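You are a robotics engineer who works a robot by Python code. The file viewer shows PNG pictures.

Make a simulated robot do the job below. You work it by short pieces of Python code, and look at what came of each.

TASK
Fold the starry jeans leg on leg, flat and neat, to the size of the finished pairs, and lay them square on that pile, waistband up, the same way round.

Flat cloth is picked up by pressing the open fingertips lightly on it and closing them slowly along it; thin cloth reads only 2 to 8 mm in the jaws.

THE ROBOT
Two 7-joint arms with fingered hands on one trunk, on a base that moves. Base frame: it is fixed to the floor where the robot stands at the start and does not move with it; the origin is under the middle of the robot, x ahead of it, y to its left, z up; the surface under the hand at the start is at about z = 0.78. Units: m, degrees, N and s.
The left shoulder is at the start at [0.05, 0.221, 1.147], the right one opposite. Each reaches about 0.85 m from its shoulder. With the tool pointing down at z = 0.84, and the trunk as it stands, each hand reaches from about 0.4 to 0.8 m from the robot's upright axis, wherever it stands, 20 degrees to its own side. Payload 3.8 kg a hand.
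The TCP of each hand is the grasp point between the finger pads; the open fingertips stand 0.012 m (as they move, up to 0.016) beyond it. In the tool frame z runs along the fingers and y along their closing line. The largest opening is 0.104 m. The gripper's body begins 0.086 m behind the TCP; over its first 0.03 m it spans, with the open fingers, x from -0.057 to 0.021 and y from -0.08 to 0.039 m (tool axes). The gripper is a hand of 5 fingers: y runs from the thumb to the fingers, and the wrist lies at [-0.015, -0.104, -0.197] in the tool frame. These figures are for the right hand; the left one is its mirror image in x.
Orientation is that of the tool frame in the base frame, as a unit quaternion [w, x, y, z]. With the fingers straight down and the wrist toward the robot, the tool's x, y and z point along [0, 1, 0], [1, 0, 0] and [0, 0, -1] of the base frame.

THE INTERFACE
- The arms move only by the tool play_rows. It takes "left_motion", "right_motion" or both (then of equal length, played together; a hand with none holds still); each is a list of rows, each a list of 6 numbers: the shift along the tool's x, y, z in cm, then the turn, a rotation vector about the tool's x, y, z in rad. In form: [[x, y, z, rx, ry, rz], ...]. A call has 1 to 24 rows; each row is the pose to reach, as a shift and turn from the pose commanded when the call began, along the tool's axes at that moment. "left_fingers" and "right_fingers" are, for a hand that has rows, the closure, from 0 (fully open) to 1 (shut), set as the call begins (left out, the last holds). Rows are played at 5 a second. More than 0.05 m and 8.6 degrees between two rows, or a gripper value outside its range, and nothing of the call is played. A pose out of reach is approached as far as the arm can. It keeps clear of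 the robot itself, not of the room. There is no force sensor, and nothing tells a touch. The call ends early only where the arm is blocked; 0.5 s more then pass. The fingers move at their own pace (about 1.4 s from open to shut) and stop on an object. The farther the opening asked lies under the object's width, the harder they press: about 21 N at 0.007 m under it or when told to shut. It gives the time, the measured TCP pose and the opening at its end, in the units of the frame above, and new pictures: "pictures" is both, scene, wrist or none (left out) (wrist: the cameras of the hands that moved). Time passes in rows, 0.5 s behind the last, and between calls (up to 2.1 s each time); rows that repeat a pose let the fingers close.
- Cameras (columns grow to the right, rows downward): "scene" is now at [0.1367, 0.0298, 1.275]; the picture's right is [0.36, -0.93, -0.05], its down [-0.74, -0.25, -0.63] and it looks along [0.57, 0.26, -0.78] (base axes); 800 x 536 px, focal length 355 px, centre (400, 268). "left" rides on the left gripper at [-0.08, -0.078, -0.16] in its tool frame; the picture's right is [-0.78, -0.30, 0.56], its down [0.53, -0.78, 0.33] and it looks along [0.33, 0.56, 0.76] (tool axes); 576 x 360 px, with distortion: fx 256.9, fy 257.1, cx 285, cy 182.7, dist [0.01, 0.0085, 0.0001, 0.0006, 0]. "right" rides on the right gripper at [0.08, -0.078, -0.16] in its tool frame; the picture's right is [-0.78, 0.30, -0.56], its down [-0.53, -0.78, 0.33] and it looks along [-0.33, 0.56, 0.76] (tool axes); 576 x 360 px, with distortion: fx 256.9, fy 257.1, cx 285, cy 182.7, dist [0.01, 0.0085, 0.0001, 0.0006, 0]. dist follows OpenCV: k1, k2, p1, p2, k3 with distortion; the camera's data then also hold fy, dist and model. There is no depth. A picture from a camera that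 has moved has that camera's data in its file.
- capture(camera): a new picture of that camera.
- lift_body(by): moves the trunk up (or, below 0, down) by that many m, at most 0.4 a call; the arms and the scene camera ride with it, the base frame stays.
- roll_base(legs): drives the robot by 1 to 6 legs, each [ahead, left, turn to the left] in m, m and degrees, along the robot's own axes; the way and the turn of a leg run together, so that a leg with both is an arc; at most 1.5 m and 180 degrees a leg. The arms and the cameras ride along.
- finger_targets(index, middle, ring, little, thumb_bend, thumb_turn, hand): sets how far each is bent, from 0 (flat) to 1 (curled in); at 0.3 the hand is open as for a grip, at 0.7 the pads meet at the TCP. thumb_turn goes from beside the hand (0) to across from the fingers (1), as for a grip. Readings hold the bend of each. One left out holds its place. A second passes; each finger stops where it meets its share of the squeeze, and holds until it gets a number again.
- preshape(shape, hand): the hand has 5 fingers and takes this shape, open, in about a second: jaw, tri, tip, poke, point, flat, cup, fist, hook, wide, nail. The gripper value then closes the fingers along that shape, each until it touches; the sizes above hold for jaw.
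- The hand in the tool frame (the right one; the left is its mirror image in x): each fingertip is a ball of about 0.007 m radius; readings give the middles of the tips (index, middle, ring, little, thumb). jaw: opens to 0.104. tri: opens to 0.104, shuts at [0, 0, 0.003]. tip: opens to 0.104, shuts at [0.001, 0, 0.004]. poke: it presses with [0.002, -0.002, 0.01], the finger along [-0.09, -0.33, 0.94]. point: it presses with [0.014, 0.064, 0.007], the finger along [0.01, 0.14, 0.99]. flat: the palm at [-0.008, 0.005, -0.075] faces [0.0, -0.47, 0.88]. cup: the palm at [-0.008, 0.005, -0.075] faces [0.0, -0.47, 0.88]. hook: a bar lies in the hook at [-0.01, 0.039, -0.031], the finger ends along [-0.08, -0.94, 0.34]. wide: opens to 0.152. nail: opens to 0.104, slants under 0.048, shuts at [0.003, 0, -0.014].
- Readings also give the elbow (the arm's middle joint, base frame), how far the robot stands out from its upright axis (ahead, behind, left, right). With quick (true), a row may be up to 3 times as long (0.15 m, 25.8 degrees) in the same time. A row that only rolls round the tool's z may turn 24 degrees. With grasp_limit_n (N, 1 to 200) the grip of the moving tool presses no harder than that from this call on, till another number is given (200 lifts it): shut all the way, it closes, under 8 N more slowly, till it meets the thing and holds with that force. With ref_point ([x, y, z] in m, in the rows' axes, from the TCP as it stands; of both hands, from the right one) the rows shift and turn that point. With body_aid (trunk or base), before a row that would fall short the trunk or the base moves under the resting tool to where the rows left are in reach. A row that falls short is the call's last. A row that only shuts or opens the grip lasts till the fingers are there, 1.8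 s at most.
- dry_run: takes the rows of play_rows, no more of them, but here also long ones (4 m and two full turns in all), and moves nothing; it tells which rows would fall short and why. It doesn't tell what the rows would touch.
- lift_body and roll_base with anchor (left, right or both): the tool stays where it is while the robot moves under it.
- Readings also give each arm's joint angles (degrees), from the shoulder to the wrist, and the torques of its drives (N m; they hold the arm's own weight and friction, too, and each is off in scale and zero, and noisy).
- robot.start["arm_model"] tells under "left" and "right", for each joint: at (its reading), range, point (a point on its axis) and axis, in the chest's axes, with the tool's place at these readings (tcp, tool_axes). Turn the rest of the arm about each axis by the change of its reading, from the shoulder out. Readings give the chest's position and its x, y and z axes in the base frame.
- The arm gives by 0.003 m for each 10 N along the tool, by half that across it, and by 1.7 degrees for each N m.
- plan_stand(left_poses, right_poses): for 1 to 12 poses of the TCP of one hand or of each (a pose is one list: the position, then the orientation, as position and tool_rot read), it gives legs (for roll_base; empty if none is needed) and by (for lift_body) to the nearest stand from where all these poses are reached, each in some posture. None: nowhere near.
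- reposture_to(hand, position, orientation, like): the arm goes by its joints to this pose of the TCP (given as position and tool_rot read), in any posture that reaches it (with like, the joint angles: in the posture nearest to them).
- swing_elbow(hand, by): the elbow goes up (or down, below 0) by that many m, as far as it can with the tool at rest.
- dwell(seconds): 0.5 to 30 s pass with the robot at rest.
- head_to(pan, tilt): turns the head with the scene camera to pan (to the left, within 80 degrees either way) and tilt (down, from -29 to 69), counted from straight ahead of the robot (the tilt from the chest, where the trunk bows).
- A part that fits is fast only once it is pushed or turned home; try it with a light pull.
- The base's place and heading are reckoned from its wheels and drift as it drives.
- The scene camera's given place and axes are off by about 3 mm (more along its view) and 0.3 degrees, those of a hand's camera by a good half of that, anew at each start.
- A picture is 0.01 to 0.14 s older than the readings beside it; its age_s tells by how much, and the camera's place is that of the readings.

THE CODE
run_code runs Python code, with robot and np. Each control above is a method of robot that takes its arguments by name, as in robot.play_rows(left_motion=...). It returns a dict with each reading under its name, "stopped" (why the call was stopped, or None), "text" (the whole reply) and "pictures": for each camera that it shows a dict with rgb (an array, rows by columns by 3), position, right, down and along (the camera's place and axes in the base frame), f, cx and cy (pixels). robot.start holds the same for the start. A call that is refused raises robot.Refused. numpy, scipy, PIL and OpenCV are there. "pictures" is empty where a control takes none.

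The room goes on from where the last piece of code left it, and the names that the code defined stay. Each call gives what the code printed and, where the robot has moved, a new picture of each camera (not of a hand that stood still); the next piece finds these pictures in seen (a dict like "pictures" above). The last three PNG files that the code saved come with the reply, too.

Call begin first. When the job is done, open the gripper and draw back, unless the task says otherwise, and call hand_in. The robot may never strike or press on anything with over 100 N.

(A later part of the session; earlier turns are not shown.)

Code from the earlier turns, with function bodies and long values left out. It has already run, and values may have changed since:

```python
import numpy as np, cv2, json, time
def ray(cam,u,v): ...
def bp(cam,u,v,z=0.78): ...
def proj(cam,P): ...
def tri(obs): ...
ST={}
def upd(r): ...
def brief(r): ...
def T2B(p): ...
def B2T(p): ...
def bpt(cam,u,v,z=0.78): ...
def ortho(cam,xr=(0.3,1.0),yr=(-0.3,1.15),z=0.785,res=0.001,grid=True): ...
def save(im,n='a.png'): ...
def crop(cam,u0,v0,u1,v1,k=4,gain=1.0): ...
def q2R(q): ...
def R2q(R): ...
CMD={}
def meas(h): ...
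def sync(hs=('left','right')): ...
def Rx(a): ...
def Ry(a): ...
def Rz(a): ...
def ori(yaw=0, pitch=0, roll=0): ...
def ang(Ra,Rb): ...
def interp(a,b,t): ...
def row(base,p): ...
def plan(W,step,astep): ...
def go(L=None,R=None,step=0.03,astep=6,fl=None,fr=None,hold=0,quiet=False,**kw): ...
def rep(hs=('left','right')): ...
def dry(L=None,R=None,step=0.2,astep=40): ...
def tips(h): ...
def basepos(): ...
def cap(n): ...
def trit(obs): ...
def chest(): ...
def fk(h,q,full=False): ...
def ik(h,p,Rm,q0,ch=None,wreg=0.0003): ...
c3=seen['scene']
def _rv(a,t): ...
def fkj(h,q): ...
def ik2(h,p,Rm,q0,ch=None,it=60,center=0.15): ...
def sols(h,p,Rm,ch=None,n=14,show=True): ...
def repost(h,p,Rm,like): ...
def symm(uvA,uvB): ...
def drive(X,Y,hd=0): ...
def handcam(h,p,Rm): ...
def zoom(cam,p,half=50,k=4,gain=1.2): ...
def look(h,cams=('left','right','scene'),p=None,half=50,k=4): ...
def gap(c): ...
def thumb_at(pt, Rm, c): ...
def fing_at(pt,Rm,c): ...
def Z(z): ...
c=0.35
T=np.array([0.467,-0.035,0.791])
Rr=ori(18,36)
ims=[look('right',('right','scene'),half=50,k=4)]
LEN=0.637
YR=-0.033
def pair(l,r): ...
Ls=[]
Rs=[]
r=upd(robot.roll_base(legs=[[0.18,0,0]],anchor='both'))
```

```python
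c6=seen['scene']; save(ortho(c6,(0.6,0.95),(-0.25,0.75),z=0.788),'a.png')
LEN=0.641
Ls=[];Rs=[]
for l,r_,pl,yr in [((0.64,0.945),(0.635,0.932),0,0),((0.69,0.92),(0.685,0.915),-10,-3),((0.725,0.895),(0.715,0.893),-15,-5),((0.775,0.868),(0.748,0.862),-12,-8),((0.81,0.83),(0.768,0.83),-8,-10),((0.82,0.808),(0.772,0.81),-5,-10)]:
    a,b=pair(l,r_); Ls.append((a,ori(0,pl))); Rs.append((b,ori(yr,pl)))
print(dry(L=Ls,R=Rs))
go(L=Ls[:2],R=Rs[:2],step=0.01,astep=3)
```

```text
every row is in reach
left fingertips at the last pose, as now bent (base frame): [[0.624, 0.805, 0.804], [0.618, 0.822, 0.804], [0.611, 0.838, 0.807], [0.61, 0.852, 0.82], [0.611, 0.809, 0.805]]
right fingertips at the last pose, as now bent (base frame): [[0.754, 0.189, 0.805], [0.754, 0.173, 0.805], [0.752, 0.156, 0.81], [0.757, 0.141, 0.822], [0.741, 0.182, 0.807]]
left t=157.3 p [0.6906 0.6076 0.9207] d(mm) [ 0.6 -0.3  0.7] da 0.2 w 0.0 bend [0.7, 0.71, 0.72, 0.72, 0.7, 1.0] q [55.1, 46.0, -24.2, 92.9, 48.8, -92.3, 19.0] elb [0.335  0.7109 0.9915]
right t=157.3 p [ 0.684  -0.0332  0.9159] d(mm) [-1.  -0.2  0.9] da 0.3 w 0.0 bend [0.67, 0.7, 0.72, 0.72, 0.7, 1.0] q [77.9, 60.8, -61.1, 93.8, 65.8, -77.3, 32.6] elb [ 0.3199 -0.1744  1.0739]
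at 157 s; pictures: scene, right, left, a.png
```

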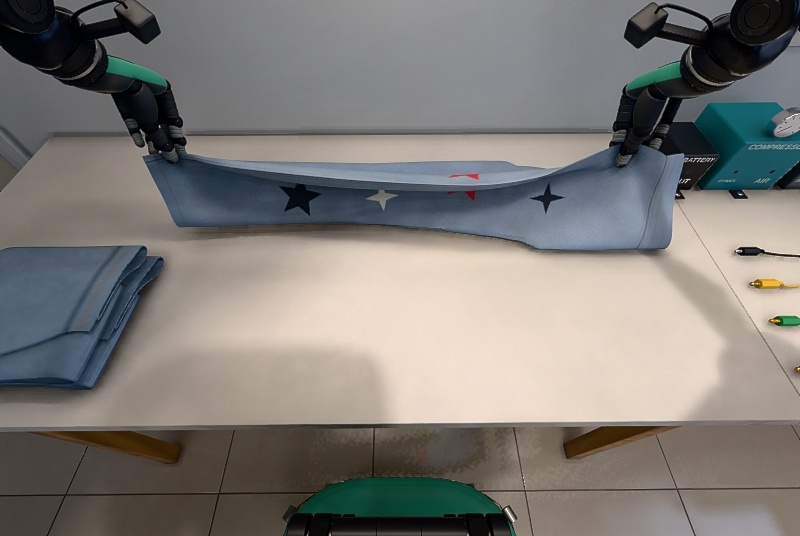

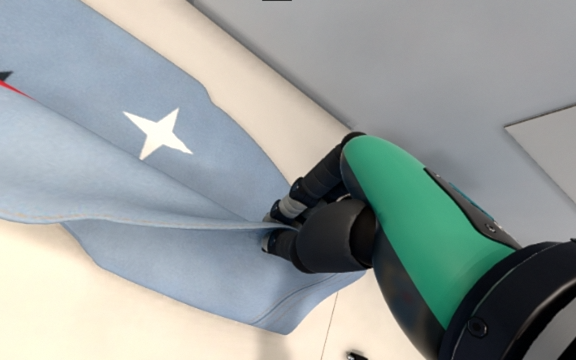

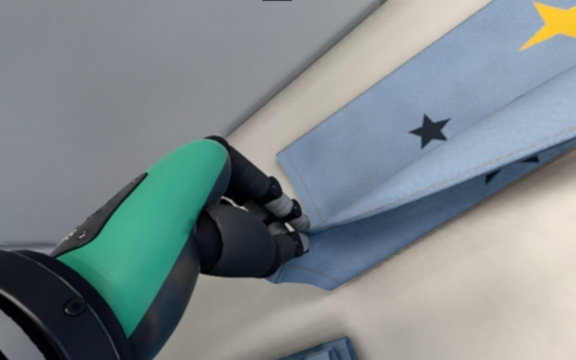

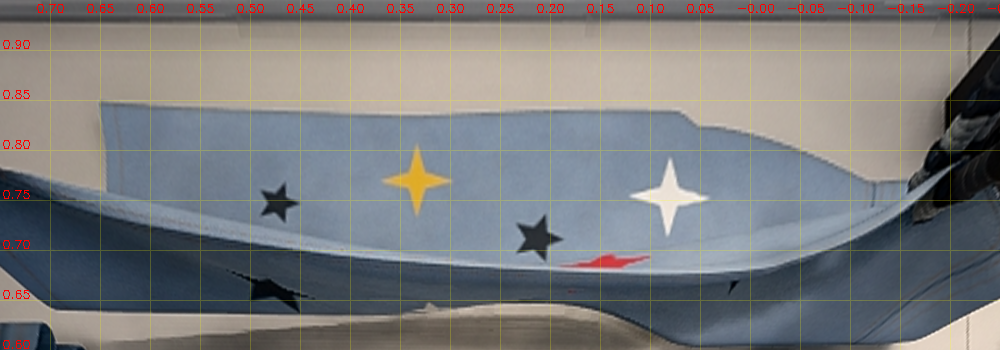

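```python
LEN=0.637
Ls=[];Rs=[]
for l,r_,pl,yr in [((0.725,0.895),(0.715,0.893),-18,-5),((0.775,0.868),(0.746,0.862),-18,-10),((0.81,0.83),(0.764,0.83),-12,-14),((0.822,0.808),(0.768,0.81),-8,-15)]:
    a,b=pair(l,r_); Ls.append((a,ori(0,pl))); Rs.append((b,ori(yr,pl-6)))
print(dry(L=Ls,R=Rs))
go(L=Ls[:2],R=Rs[:2],step=0.01,astep=3)
```

```text
every row is in reach
left fingertips at the last pose, as now bent (base frame): [[0.627, 0.802, 0.803], [0.621, 0.819, 0.804], [0.614, 0.834, 0.807], [0.614, 0.849, 0.82], [0.614, 0.805, 0.806]]
right fingertips at the last pose, as now bent (base frame): [[0.75, 0.187, 0.804], [0.748, 0.171, 0.804], [0.746, 0.154, 0.81], [0.751, 0.139, 0.821], [0.737, 0.181, 0.808]]
left t=161.4 p [0.7737 0.6038 0.8687] d(mm) [-1.3  0.5  0.7] da 0.1 w 0.0 bend [0.7, 0.71, 0.72, 0.72, 0.7, 1.0] q [73.2, 28.5, -33.9, 52.2, 42.4, -85.7, 5.9] elb [0.4094 0.6313 1.0259]
right t=161.4 p [ 0.7459 -0.0346  0.8613] d(mm) [-0.1 -1.6 -0.7] da 0.3 w 0.0 bend [0.67, 0.7, 0.72, 0.72, 0.7, 1.0] q [83.7, 37.3, -64.3, 54.2, 65.4, -83.2, 22.7] elb [ 0.3992 -0.0915  1.066 ]
at 161 s; pictures: scene, right, left
```

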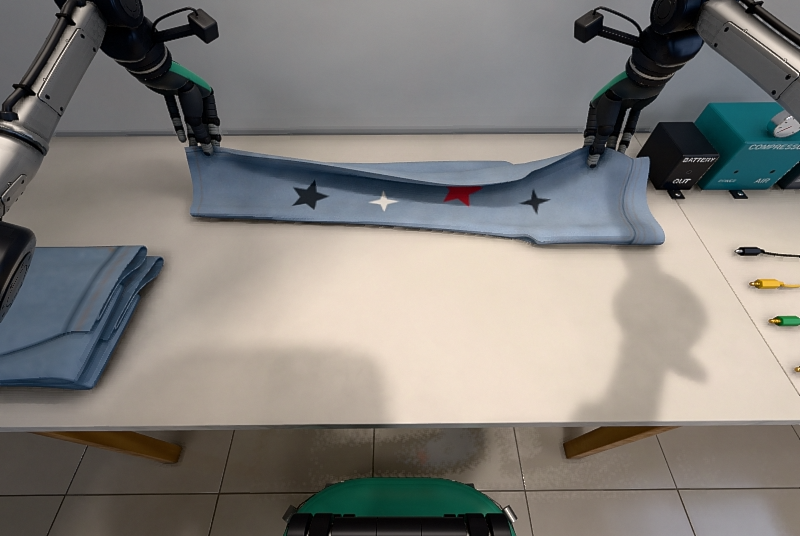

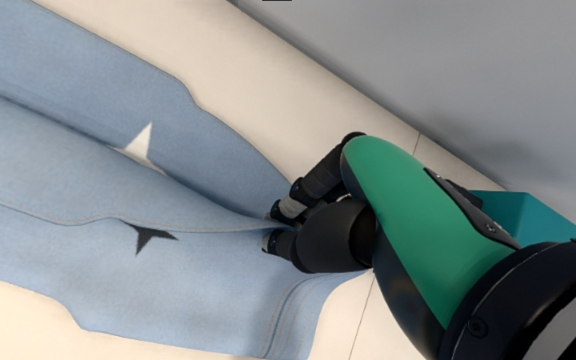

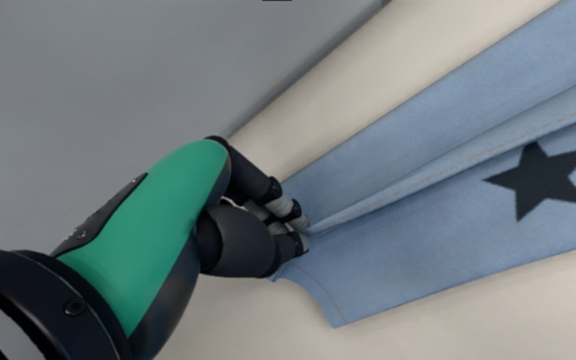

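```python
go(L=Ls[2:],R=Rs[2:],step=0.007,astep=3,hold=1)
sc=cap('scene'); save(ortho(sc,(0.55,0.95),(-0.25,0.75),z=0.793),'a.png')
```

```text
left t=164.8 p [0.8228 0.603  0.8093] d(mm) [0.8 1.3 1.3] da 0.3 w 0.0 bend [0.7, 0.71, 0.72, 0.72, 0.7, 1.0] q [70.6, 24.3, -33.6, 42.3, 39.5, -65.7, 2.6] elb [0.4185 0.611  1.0111]
right t=164.8 p [ 0.7679 -0.0342  0.8099] d(mm) [-0.1 -1.2 -0.1] da 0.2 w 0.0 bend [0.67, 0.7, 0.72, 0.72, 0.7, 1.0] q [77.8, 39.4, -66.9, 59.3, 58.8, -69.4, 33.8] elb [ 0.3895 -0.0959  1.0413]
at 165 s; pictures: scene, right, left, a.png
```

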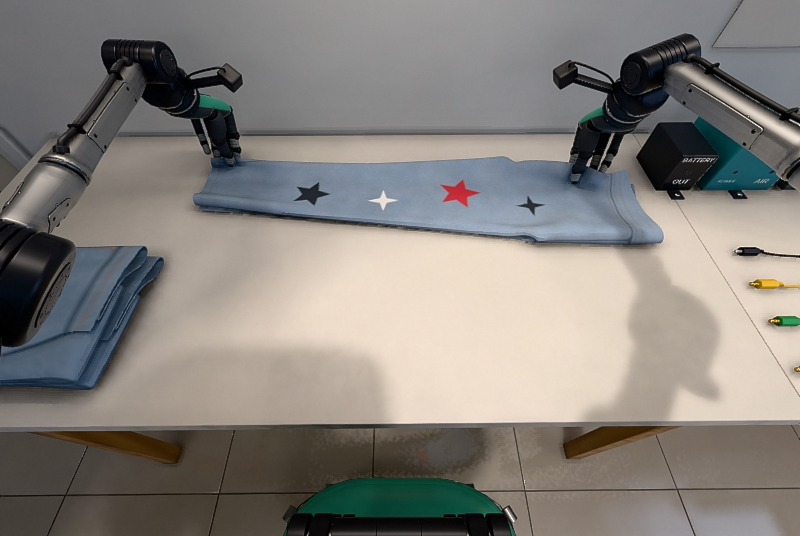

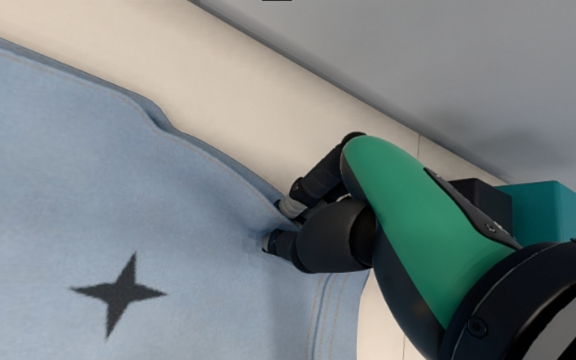

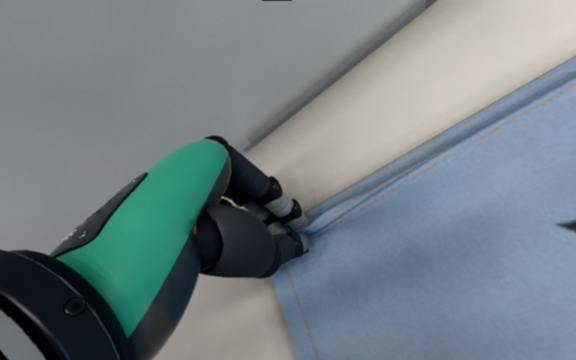

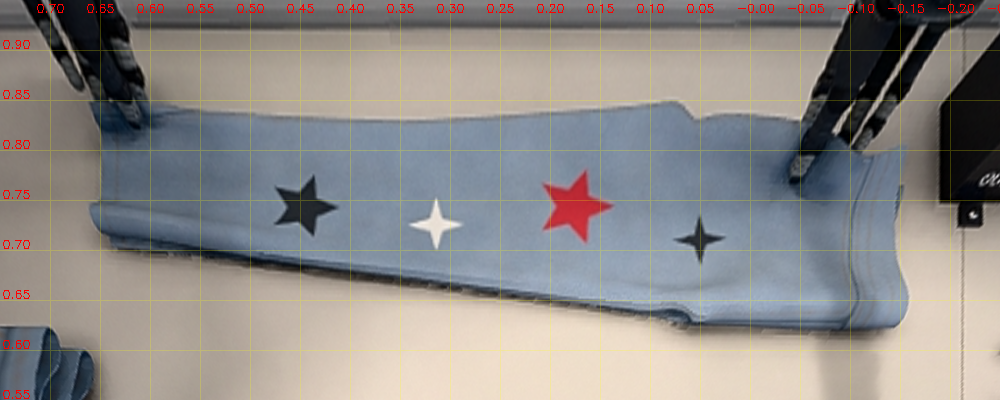

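```python
def release(hs,c=0.6,keep='thumb',lift=0.05):
    W={}
    for h in hs:
        p,Rm=CMD[h]; d=(gap(c)-0.008)*Rm[:,1]; d[2]=0
        W[h]=(p+(d if keep=='thumb' else -d if keep=='fing' else 0*d),Rm)
    go(L=W.get('left'),R=W.get('right'),fl=c if 'left' in hs else None,fr=c if 'right' in hs else None,step=0.006,hold=1,quiet=True)
    if lift:
        W={h:(CMD[h][0]+Z(lift),None) for h in hs}
        go(L=W.get('left'),R=W.get('right'),step=0.01)
release(['left','right'],0.6)
go(L=((0.74,0.66,0.95),ori(0,10)),R=((0.70,-0.08,0.97),ori(0,10)))
c7=cap('scene'); save(ortho(c7,(0.55,0.95),(-0.25,0.75),z=0.793,res=0.0007),'a.png')
```

```text
left t=167.9 p [0.8417 0.6022 0.8581] d(mm) [-0.3  0.5  0.1] da 0.3 w 0.0413 bend [0.54, 0.54, 0.54, 0.54, 0.54, 1.0] q [79.7, 20.8, -33.3, 32.9, 38.9, -67.7, -0.8] elb [0.4341 0.5945 1.0521]
right t=167.9 p [ 0.7877 -0.0388  0.8606] d(mm) [ 0.7 -0.7  0.6] da 0.2 w 0.0412 bend [0.54, 0.54, 0.54, 0.54, 0.55, 1.0] q [83.3, 36.1, -64.8, 53.0, 59.3, -73.8, 29.3] elb [ 0.4046 -0.088   1.0631]
left t=170.2 p [0.7396 0.6602 0.9503] d(mm) [-0.4  0.2  0.3] da 0.3 w 0.0413 bend [0.54, 0.54, 0.54, 0.54, 0.54, 1.0] q [49.2, 52.7, -18.8, 93.6, 48.3, -70.4, 15.8] elb [0.3057 0.7336 1.0006]
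right t=170.2 p [ 0.6981 -0.0796  0.9702] d(mm) [-1.9  0.4  0.2] da 0.2 w 0.0412 bend [0.54, 0.54, 0.54, 0.54, 0.55, 1.0] q [74.9, 74.7, -57.6, 103.2, 63.4, -58.0, 30.5] elb [ 0.2561 -0.2075  1.0958]
at 170 s; pictures: scene, right, left, a.png
```

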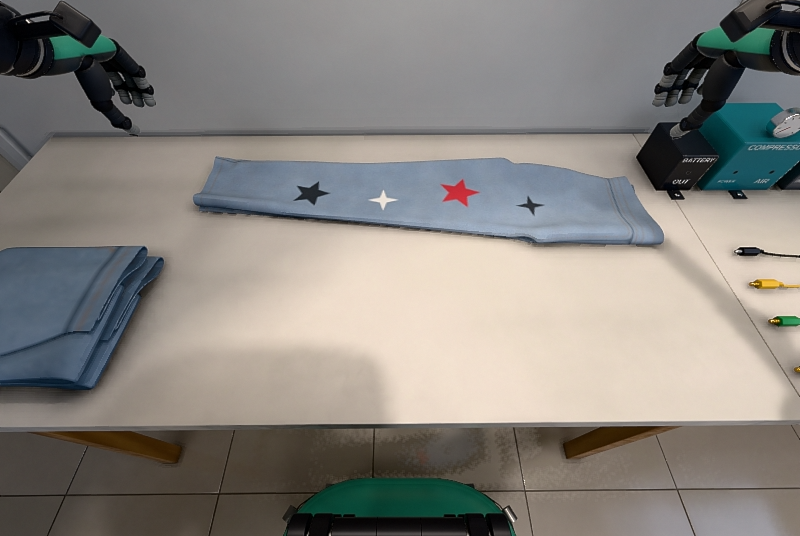

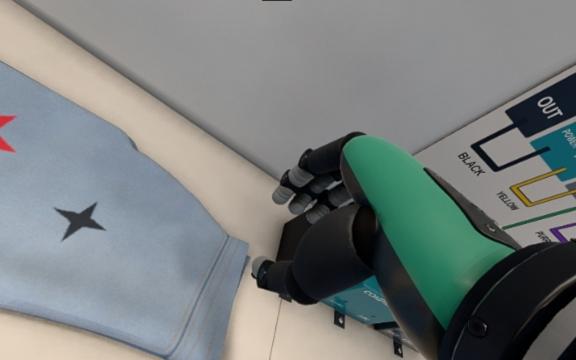

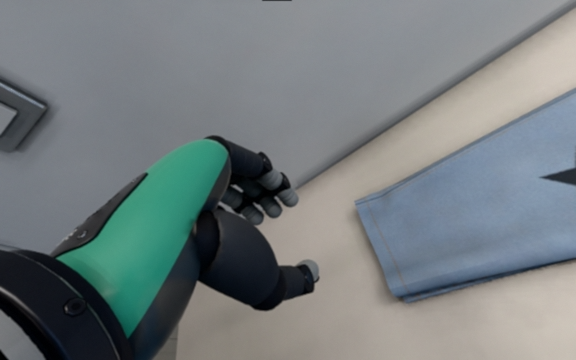

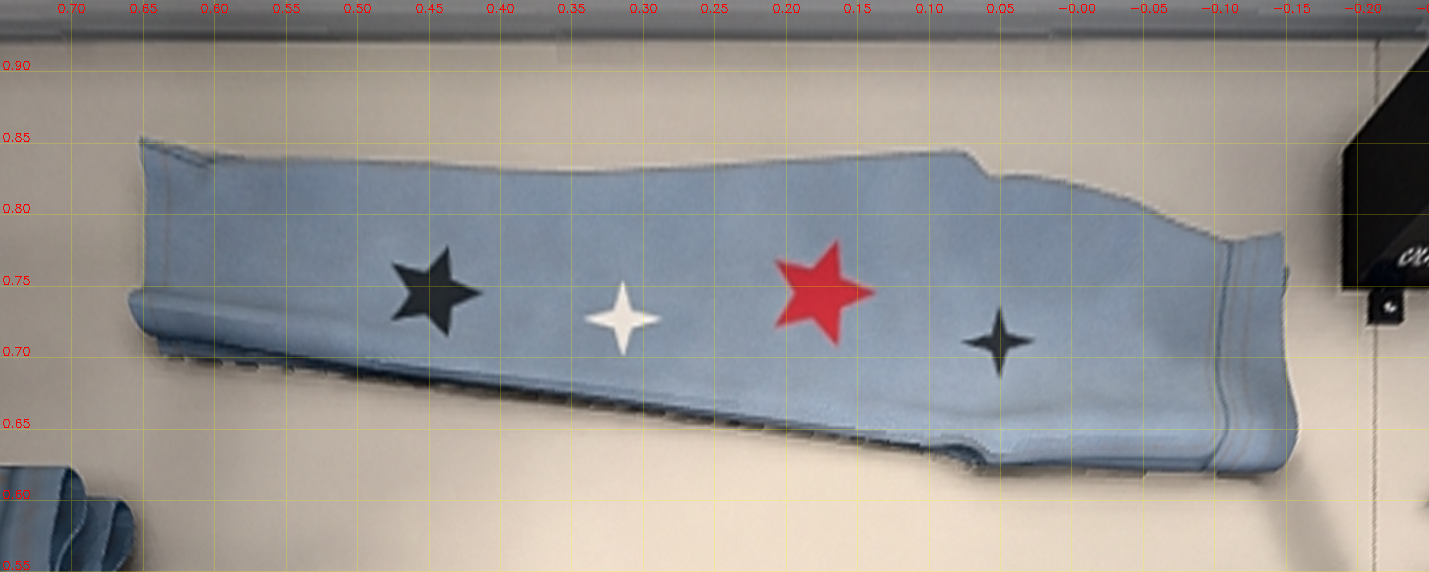

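```python
for p,Rm in [((0.76,0.72,0.85),ori(-80,30)),((0.76,0.72,0.85),ori(-60,30))]:
    c=handcam('left',p,Rm); print(B2T(c['position']),proj(c,T2B((0.77,0.645,0.79))),ik2('left',p,Rm,ST['left_joint angles']))
W=[((0.76,0.72,0.93),ori(-50,20)),((0.78,0.73,0.84),ori(-70,30))]
print(dry(L=W)); go(L=W,fl=0.7)
cl=cap('left'); save(zoom(cl,(0.76,0.645,0.79),90,6))
```

```text
[0.656  0.8525 0.9502] [[328.4554 215.5839]] (array([  82.7779,   35.7765,  -16.3713,    5.    ,   86.3411, -101.9361, -110.9084]), np.float64(0.1013062828589189), np.float64(3.000000000000014), array([0.4059, 0.6709, 1.0792]))
[0.6169 0.8089 0.9502] [[349.7659 206.7233]] (array([  79.8059,   36.2223,   -6.2488,    5.    ,   84.034 ,  -88.941 , -103.1926]), np.float64(0.03749717868366675), np.float64(3.0), array([0.3997, 0.6769, 1.0693]))
left hand would fall short: row 3 (row 3: the arm is stretched; short by 0.079 m and 19.0 degrees; no clear posture reaches the last pose from here; it does with the base 0.1 m ahead and 0.0 to the left and the trunk moved by -0.15; with body_aid the robot looks for a place from which the rows are in reach)
left fingertips at the last pose, as now bent (base frame): [[0.556, 0.894, 0.851], [0.57, 0.904, 0.851], [0.582, 0.915, 0.855], [0.591, 0.928, 0.866], [0.532, 0.938, 0.823]]
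STOP None {'left': np.float64(0.08126474628950842)}
81, 0.05]
right_elbow: [0.3087, -0.1282, 1.0945]
left joints allow a turn about the tool's z of: [0.0, 0.0]
trunk travel left (down, up): [-0.203, 0.254]
robot x, y, heading: [0.0215, 0.307, 15.9]
stands out: [0.713, 0.391, 0.643, 0.565]
chest position: [0.0388, 0.3113, 1.1288]
chest axes: [[0.9487, 0.2679, -0.168], [-0.2718, 0.9624, -0.0001], [0.1616, 0.0457, 0.9858]]
head pan, tilt: [-0.1, 45.1]
left t=172.8 p [0.7628 0.7219 0.919 ] d(mm) [0. 0. 0.] da 0.0 w 0.0318 bend [0.58, 0.58, 0.58, 0.58, 0.58, 1.0] q [83.6, 38.2, -17.9, 15.4, 85.5, -85.8, -85.9] elb [0.4017 0.6792 1.0837]
at 173 s; pictures: scene, left, a.png
```

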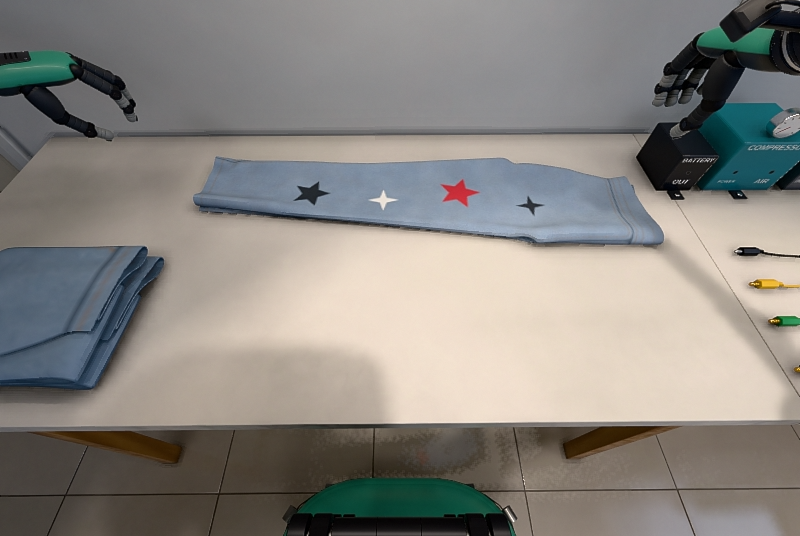

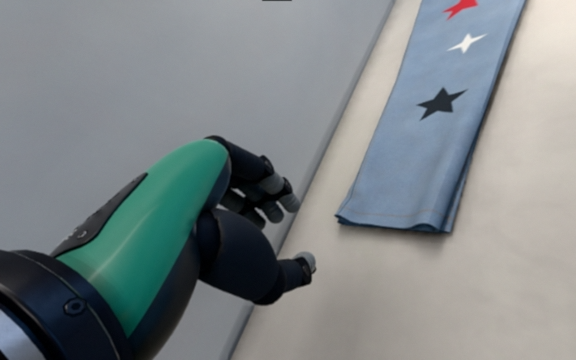

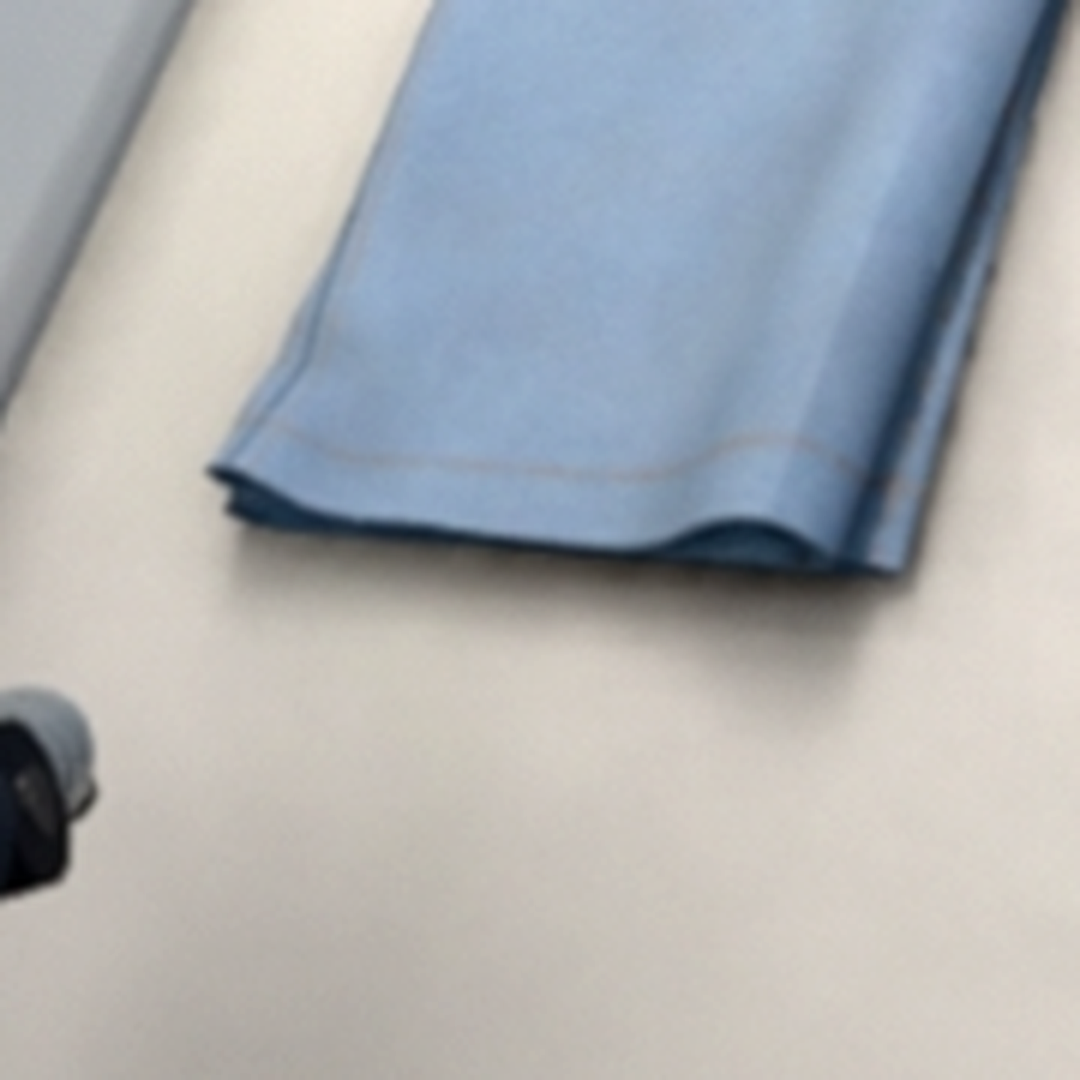

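```python
def ok(L=None,R=None):
    t=dry(L=L,R=R)
    if 'every row is in reach' in t: return True
    print(t.split('\n')[0]); return False
def down(hs,dz=0.002,maxd=0.03,gapz=0.002,verbose=True):
    # lower until each hand stands gapz above its commanded height
    live=list(hs); n=0
    while live and n*dz<maxd:
        W={h:(CMD[h][0]-Z(dz if h in live else 0),None) for h in hs}
        go(L=W.get('left'),R=W.get('right'),quiet=True); n+=1
        for h in list(live):
            e=meas(h)[0][2]-CMD[h][0][2]
            if verbose: print(h,'cmd %.4f meas %.4f'%(CMD[h][0][2],meas(h)[0][2]),ST[h+'_joint torques'][:4])
            if e>gapz: live.remove(h)
WL=[((0.76,0.62,0.90),ori(-20,10)),((0.772,0.52,0.83),ori(0,1))]; WR=[((0.72,-0.02,0.90),ori(0,10)),((0.725,0.03,0.83),ori(0,1))]
if ok(WL,WR):
    go(L=WL,R=WR,fl=0.35,fr=0.1)
    go(L=((0.772,0.52,0.806),None),R=((0.725,0.03,0.806),None),step=0.008)
    down(['left','right'],gapz=0.0028)
```

```text
left t=176.3 p [0.7715 0.5195 0.8284] d(mm) [-0.5 -0.5 -1.6] da 0.2 w 0.0658 bend [0.44, 0.44, 0.44, 0.44, 0.45, 0.99] q [54.4, 32.2, -34.9, 81.3, 31.9, -70.7, 25.2] elb [0.3611 0.6504 0.9563]
right t=176.3 p [0.7238 0.0294 0.8298] d(mm) [-1.2 -0.6 -0.2] da 0.1 w 0.0935 bend [0.33, 0.34, 0.34, 0.34, 0.35, 0.98] q [70.1, 53.9, -66.9, 93.6, 48.3, -59.8, 42.7] elb [ 0.334  -0.1563  1.0381]
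left t=177.6 p [0.7732 0.5195 0.8052] d(mm) [ 1.2 -0.5 -0.8] da 0.2 w 0.0658 bend [0.44, 0.44, 0.44, 0.44, 0.45, 0.99] q [52.7, 31.6, -35.4, 79.4, 30.8, -67.5, 25.1] elb [0.3583 0.6451 0.9513]
right t=177.6 p [0.724  0.0292 0.8067] d(mm) [-1.  -0.8  0.7] da 0.1 w 0.0935 bend [0.33, 0.34, 0.34, 0.34, 0.35, 0.98] q [67.9, 53.0, -67.5, 92.0, 46.3, -57.2, 43.5] elb [ 0.3356 -0.1498  1.0293]
left cmd 0.8040 meas 0.8027 [12.27, 2.35, 5.94, 6.74]
right cmd 0.8040 meas 0.8044 [14.71, 2.98, 6.99, 3.86]
left cmd 0.8020 meas 0.8014 [12.7, 2.37, 6.19, 6.79]
right cmd 0.8020 meas 0.8022 [14.7, 3.33, 7.07, 4.01]
left cmd 0.8000 meas 0.7997 [12.06, 2.07, 6.13, 6.57]
right cmd 0.8000 meas 0.7997 [14.62, 2.89, 6.99, 4.05]
left cmd 0.7980 meas 0.7982 [11.56, 2.21, 5.77, 6.39]
right cmd 0.7980 meas 0.7985 [15.04, 3.2, 6.76, 4.02]
left cmd 0.7960 meas 0.7958 [10.74, 2.0, 5.1, 5.75]
right cmd 0.7960 meas 0.7979 [13.47, 3.65, 6.22, 4.04]
left cmd 0.7940 meas 0.7954 [9.79, 1.63, 4.01, 4.08]
right cmd 0.7940 meas 0.7952 [13.32, 3.13, 5.59, 3.53]
left cmd 0.7920 meas 0.7958 [9.02, 1.97, 4.16, 4.27]
right cmd 0.7920 meas 0.7950 [12.15, 3.5, 4.76, 3.92]
at 182 s; pictures: scene, right, left
```

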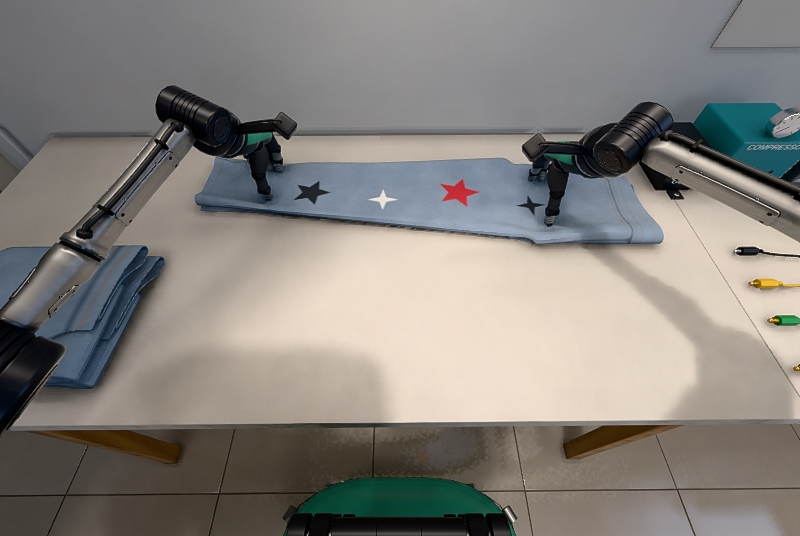

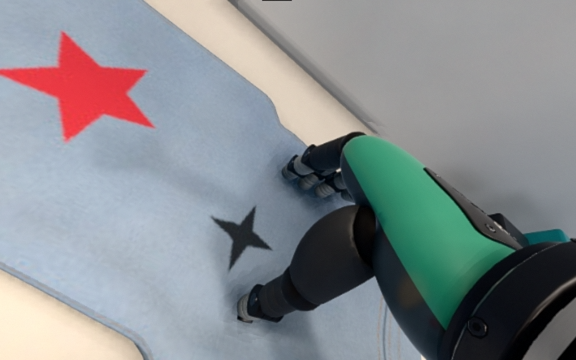

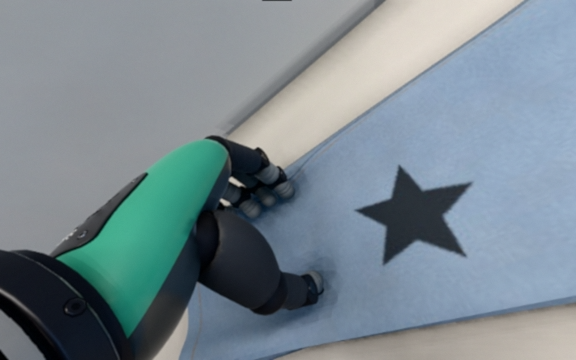

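```python
a0=ortho(cap('scene'),(0.55,0.9),(-0.25,0.75),z=0.79)
def shift(dl=None,dr=None,**kw):
    return go(L=None if dl is None else (CMD['left'][0]+np.array(dl),None),R=None if dr is None else (CMD['right'][0]+np.array(dr),None),**kw)
shift((-0.025,0,0.0005),(-0.025,0,0),step=0.005,hold=1)
a1=ortho(cap('scene'),(0.55,0.9),(-0.25,0.75),z=0.79); save(np.vstack([a0,a1]))
```

```text
left t=184.0 p [0.7497 0.5204 0.7958] d(mm) [2.7 0.4 3.3] da 0.3 w 0.0474 bend [0.52, 0.52, 0.57, 0.57, 0.5, 1.0] q [47.8, 34.6, -34.4, 86.2, 30.1, -67.9, 27.7] elb [0.3391 0.6575 0.941 ]
right t=184.0 p [0.7006 0.0308 0.7966] d(mm) [0.6 0.8 4.6] da 0.1 w 0.0904 bend [0.34, 0.34, 0.34, 0.34, 0.36, 0.98] q [66.4, 56.5, -69.0, 97.2, 44.6, -56.4, 47.1] elb [ 0.3208 -0.1644  1.0251]
at 184 s; pictures: scene, right, left, a.png
```

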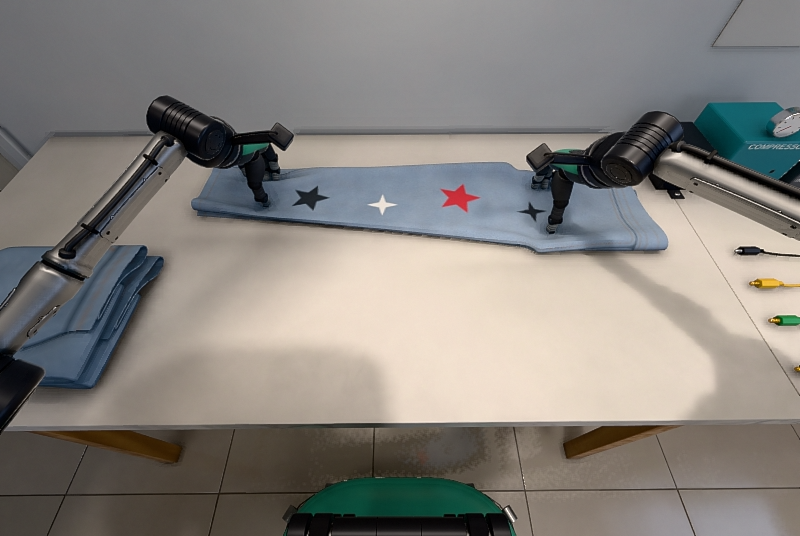

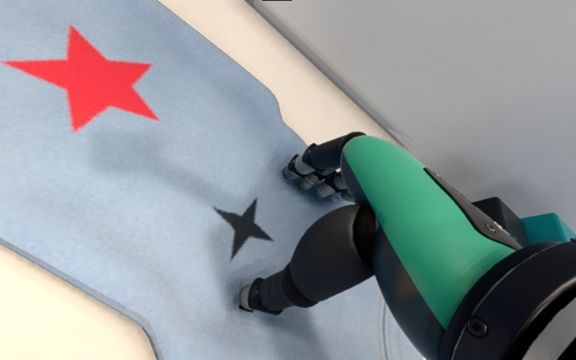

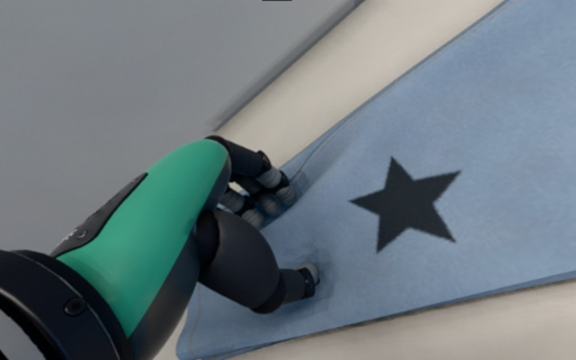

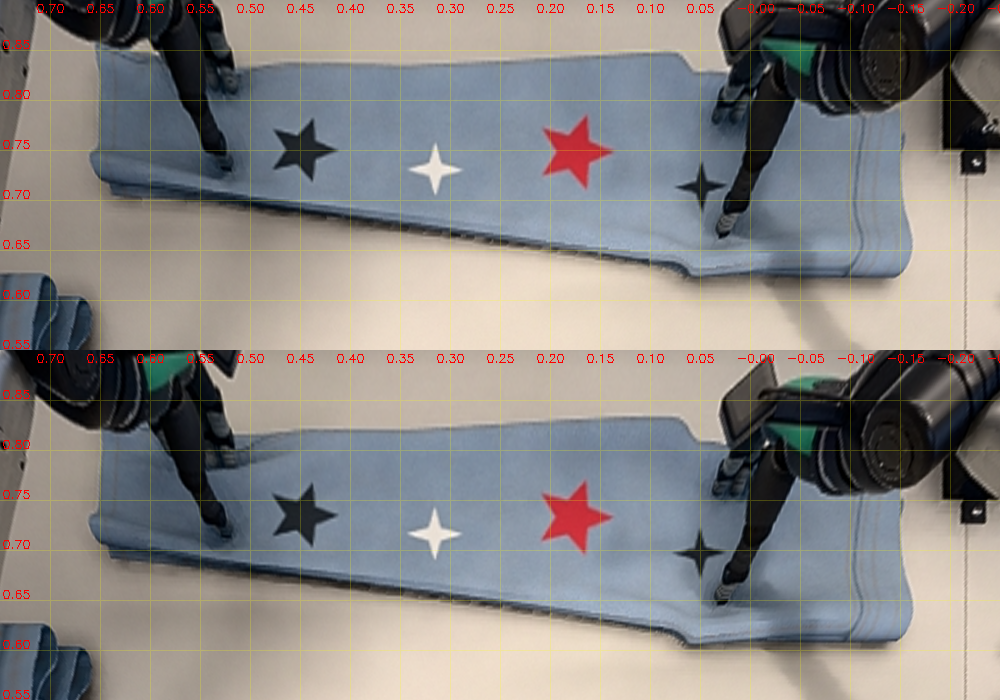

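```python
shift((0.003,0,0.0025),(0,0,0.0025),fl=0.30,hold=3,grasp_limit_n=200)
ims=[look('left',('left','scene'),half=70,k=3)]
shift((-0.04,0,0),(-0.04,0,0),step=0.006,hold=1)
ims.append(look('left',('left','scene'),half=70,k=3)); save(np.vstack(ims),'b.png')
a2=ortho(cap('scene'),(0.5,0.9),(-0.25,0.75),z=0.79); save(a2)
```

```text
left t=186.1 p [0.7506 0.5201 0.798 ] d(mm) [0.6 0.1 3. ] da 0.2 w 0.0757 bend [0.41, 0.4, 0.42, 0.43, 0.4, 0.99] q [48.2, 34.3, -34.5, 85.6, 30.2, -68.0, 27.5] elb [0.3431 0.6611 0.9412]
right t=186.1 p [0.7012 0.0291 0.797 ] d(mm) [ 1.2 -0.9  2.5] da 0.1 w 0.0914 bend [0.34, 0.34, 0.34, 0.34, 0.36, 0.98] q [66.4, 56.7, -68.9, 97.5, 44.4, -56.5, 47.3] elb [ 0.3208 -0.1644  1.0251]
left t=188.2 p [0.7104 0.5195 0.797 ] d(mm) [ 0.4 -0.5  2. ] da 0.2 w 0.0611 bend [0.46, 0.45, 0.5, 0.51, 0.48, 1.0] q [42.4, 39.9, -33.8, 96.4, 30.4, -69.9, 32.2] elb [0.3098 0.6812 0.9383]
right t=188.2 p [0.6614 0.03   0.7968] d(mm) [ 1.4 -0.   2.3] da 0.1 w 0.0909 bend [0.34, 0.34, 0.34, 0.34, 0.36, 0.98] q [63.1, 62.9, -68.5, 107.4, 41.8, -57.3, 52.3] elb [ 0.2919 -0.1798  1.0374]
at 189 s; pictures: scene, right, left, b.png, a.png
```

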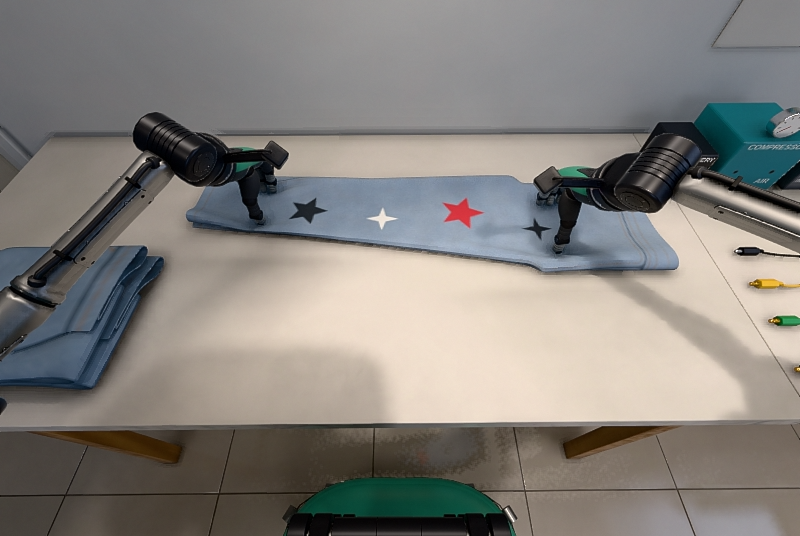

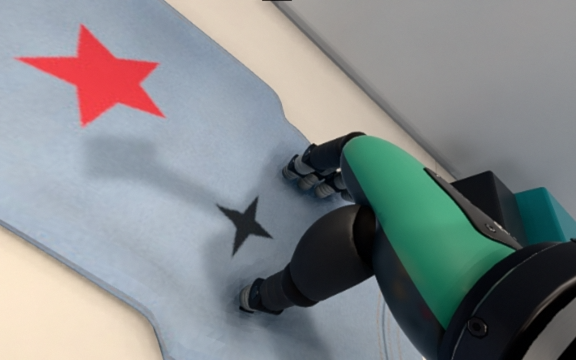

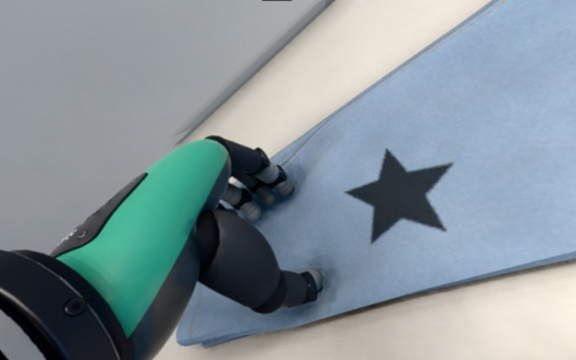

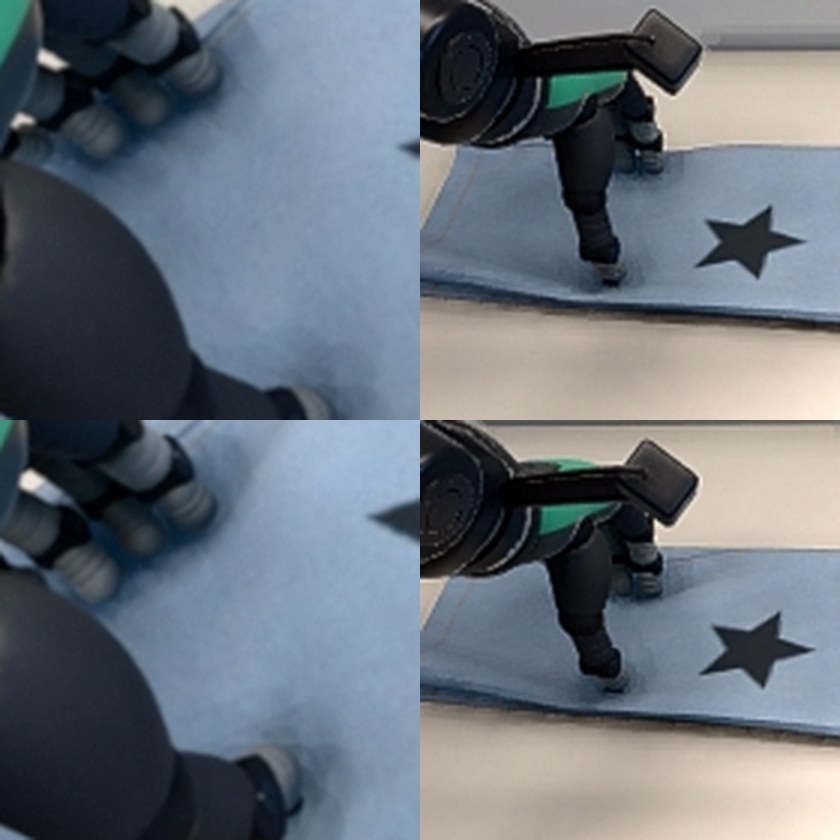

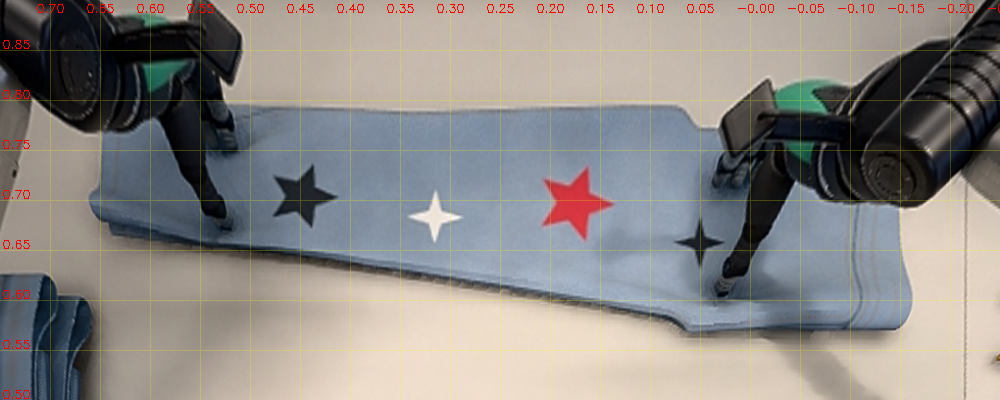

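```python
shift((0.001,0,0.001),None,fl=0.30,hold=3)
shift((0,0,0.04),(0,0,0.04),step=0.008)
go(L=((0.66,0.70,0.98),ori(0,10)),R=((0.62,-0.10,0.98),ori(0,10)))
c8=cap('scene'); save(ortho(c8,(0.5,0.9),(-0.25,0.75),z=0.79,res=0.0007),'a.png')
```

```text
left t=190.3 p [0.7107 0.5197 0.7972] d(mm) [-0.3 -0.3  1.2] da 0.2 w 0.061 bend [0.46, 0.45, 0.5, 0.51, 0.48, 1.0] q [42.5, 39.8, -33.8, 96.2, 30.4, -69.9, 32.1] elb [0.3151 0.6822 0.939 ]
left t=191.7 p [0.7112 0.5203 0.8352] d(mm) [ 0.2  0.3 -0.8] da 0.2 w 0.0749 bend [0.42, 0.42, 0.42, 0.43, 0.42, 0.99] q [45.4, 40.3, -32.3, 98.8, 32.6, -75.1, 31.6] elb [0.3239 0.6868 0.9493]
right t=191.7 p [0.6596 0.029  0.8342] d(mm) [-0.4 -1.  -0.3] da 0.1 w 0.0912 bend [0.34, 0.34, 0.34, 0.34, 0.35, 0.98] q [65.8, 64.2, -66.0, 110.0, 46.0, -61.6, 50.3] elb [ 0.2924 -0.1849  1.0475]
left t=193.8 p [0.6599 0.6996 0.9806] d(mm) [-0.1 -0.4  0.6] da 0.3 w 0.0749 bend [0.42, 0.42, 0.42, 0.43, 0.42, 0.99] q [26.7, 70.9, 0.2, 107.7, 62.7, -67.3, 18.2] elb [0.223  0.7834 1.0389]
right t=193.8 p [ 0.6205 -0.1007  0.979 ] d(mm) [ 0.5 -0.7 -1. ] da 0.2 w 0.0912 bend [0.34, 0.34, 0.34, 0.34, 0.35, 0.98] q [69.8, 93.1, -55.0, 117.9, 70.8, -52.2, 32.1] elb [ 0.1739 -0.2261  1.1336]
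at 194 s; pictures: scene, right, left, a.png
```

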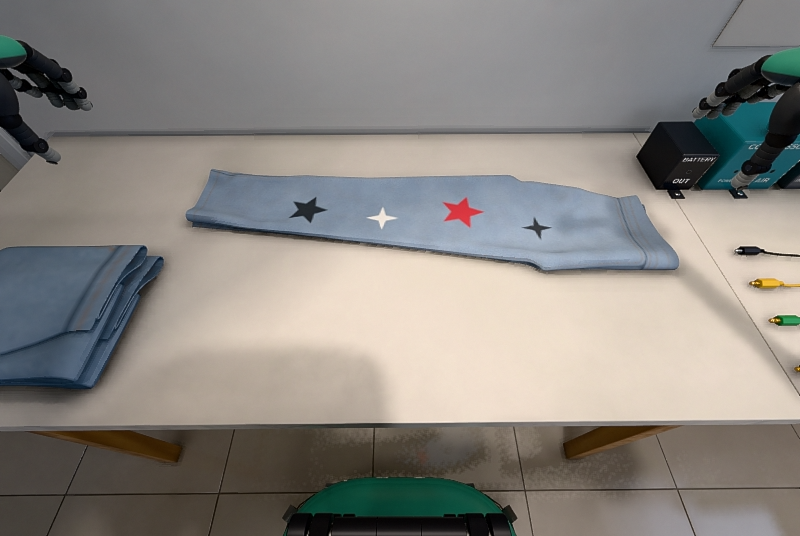

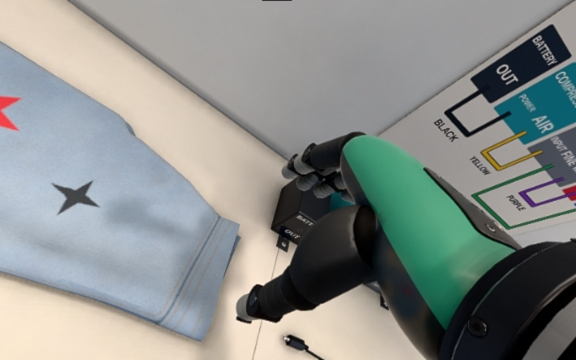

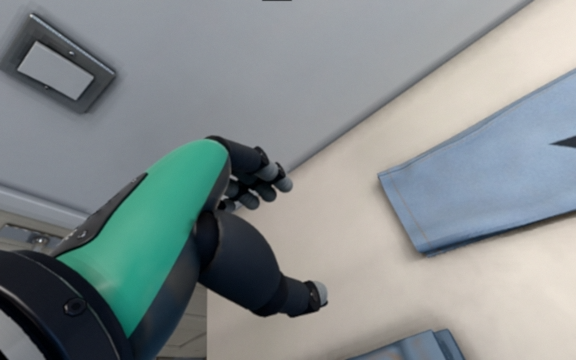

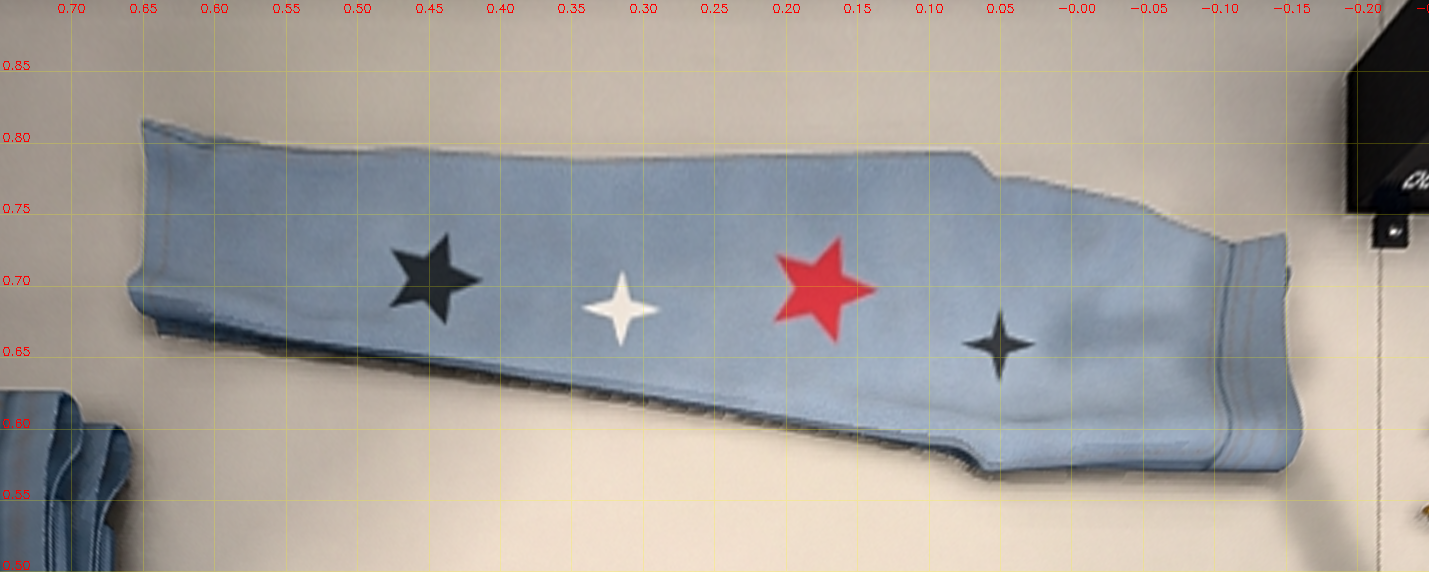

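```python
for z in (0.81,0.825,0.835):
    print(z,[np.round(bpt(c3,u,v,z)[:2],3).tolist() for u,v in [(220,282),(246,192),(413.5,178),(414,243),(414,282),(280,279),(300,180)]])
def CHat(X,Y,dz=0,hd=0):
    z=1.129+dz; off=0.02-0.4*dz; pit=9.6-63*dz
    return np.array([X,Y,0])+Rz(hd)@np.array([off,0,z]), Rz(hd)@Ry(pit)
def chk(h,poses,ch,q0=None):
    q=ST[h+'_joint angles'] if q0 is None else q0
    for p,Rm in poses:
        q,e,m,el=ik2(h,p,Rm,q,ch); print('  ',h,np.round(p,3),np.round(q),'err %.3f margin %.0f'%(e,m),np.round(el,2))
Ri=ori(-85,33)
for by,dz in [(0.5,0),(0.5,-0.08),(0.42,-0.08)]:
    print(by,dz); ch=CHat(0.106,by,dz)
    chk('left',[(thumb_at((0.735,0.68,0.79),Ri,0.6),Ri),((0.735,0.43,1.0),ori(-90,0)),((0.725,0.23,0.82),ori(-90,-20))],ch)
    chk('right',[((0.726,0.52,0.795),ori(0,0,8))],ch)
```

```text
0.81 [[0.398, 0.96], [0.579, 0.961], [0.611, 0.668], [0.468, 0.671], [0.397, 0.673], [0.403, 0.872], [0.608, 0.871]]
0.825 [[0.39, 0.951], [0.564, 0.953], [0.596, 0.669], [0.457, 0.672], [0.388, 0.674], [0.394, 0.866], [0.592, 0.866]]
0.835 [[0.384, 0.945], [0.555, 0.947], [0.585, 0.67], [0.449, 0.673], [0.382, 0.674], [0.388, 0.862], [0.582, 0.862]]
0.5 0
   left [0.737 0.658 0.807] [  69.   15.  -14.   21.   90.  -91. -101.] err 0.000 margin 19 [0.42 0.79 1.  ]
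   left [0.735 0.43  1.   ] [ 98.  -8. -48.  25.  82. -87. -60.] err 0.000 margin 15 [0.45 0.66 1.13]
   left [0.725 0.23  0.82 ] [ 84. -18. -68.  25.  66. -69. -41.] err 0.209 margin 5 [0.43 0.61 1.06]
   right [0.726 0.52  0.795] [ 66.  16. -66.  79.  29. -69.  61.] err 0.000 margin 39 [0.41 0.22 0.97]
0.5 -0.08
   left [0.737 0.658 0.807] [ 62.  28. -21.  59. 103. -87. -78.] err 0.000 margin 28 [0.41 0.85 0.88]
   left [0.735 0.43  1.   ] [108.  -2. -53.  38.  91. -91. -48.] err 0.000 margin 21 [0.49 0.69 1.07]
   left [0.725 0.23  0.82 ] [102. -20. -66.   9.  75. -74. -46.] err 0.292 margin 3 [0.46 0.6  1.04]
   right [0.726 0.52  0.795] [ 81.  22. -70.  93.  38. -79.  67.] err 0.000 margin 36 [0.46 0.2  0.94]
0.42 -0.08
   left [0.737 0.658 0.807] [ 66.  31. -17.  47. 104. -96. -85.] err 0.000 margin 19 [0.41 0.78 0.9 ]
   left [0.735 0.43  1.   ] [105.  12. -54.  51.  96. -94. -48.] err 0.000 margin 21 [0.49 0.68 1.06]
   left [0.725 0.23  0.82 ] [103. -20. -61.   5.  73. -79. -54.] err 0.211 margin 3 [0.46 0.52 1.05]
   right [0.726 0.52  0.795] [ 84.   8. -73.  81.  36. -79.  71.] err 0.000 margin 31 [0.47 0.19 0.94]
at 194 s; pictures: none, as the robot has not moved
```

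```python
r=drive(0.11,0.51)
c9=r['pictures']['scene']; save(ortho(c9,(0.35,0.9),(-0.2,1.05),z=0.788,res=0.0009),'a.png')
```

```text
None (array([0.1075, 0.507 ]), np.float64(-0.5999999999999996))
at 196 s; pictures: scene, right, left, a.png
```

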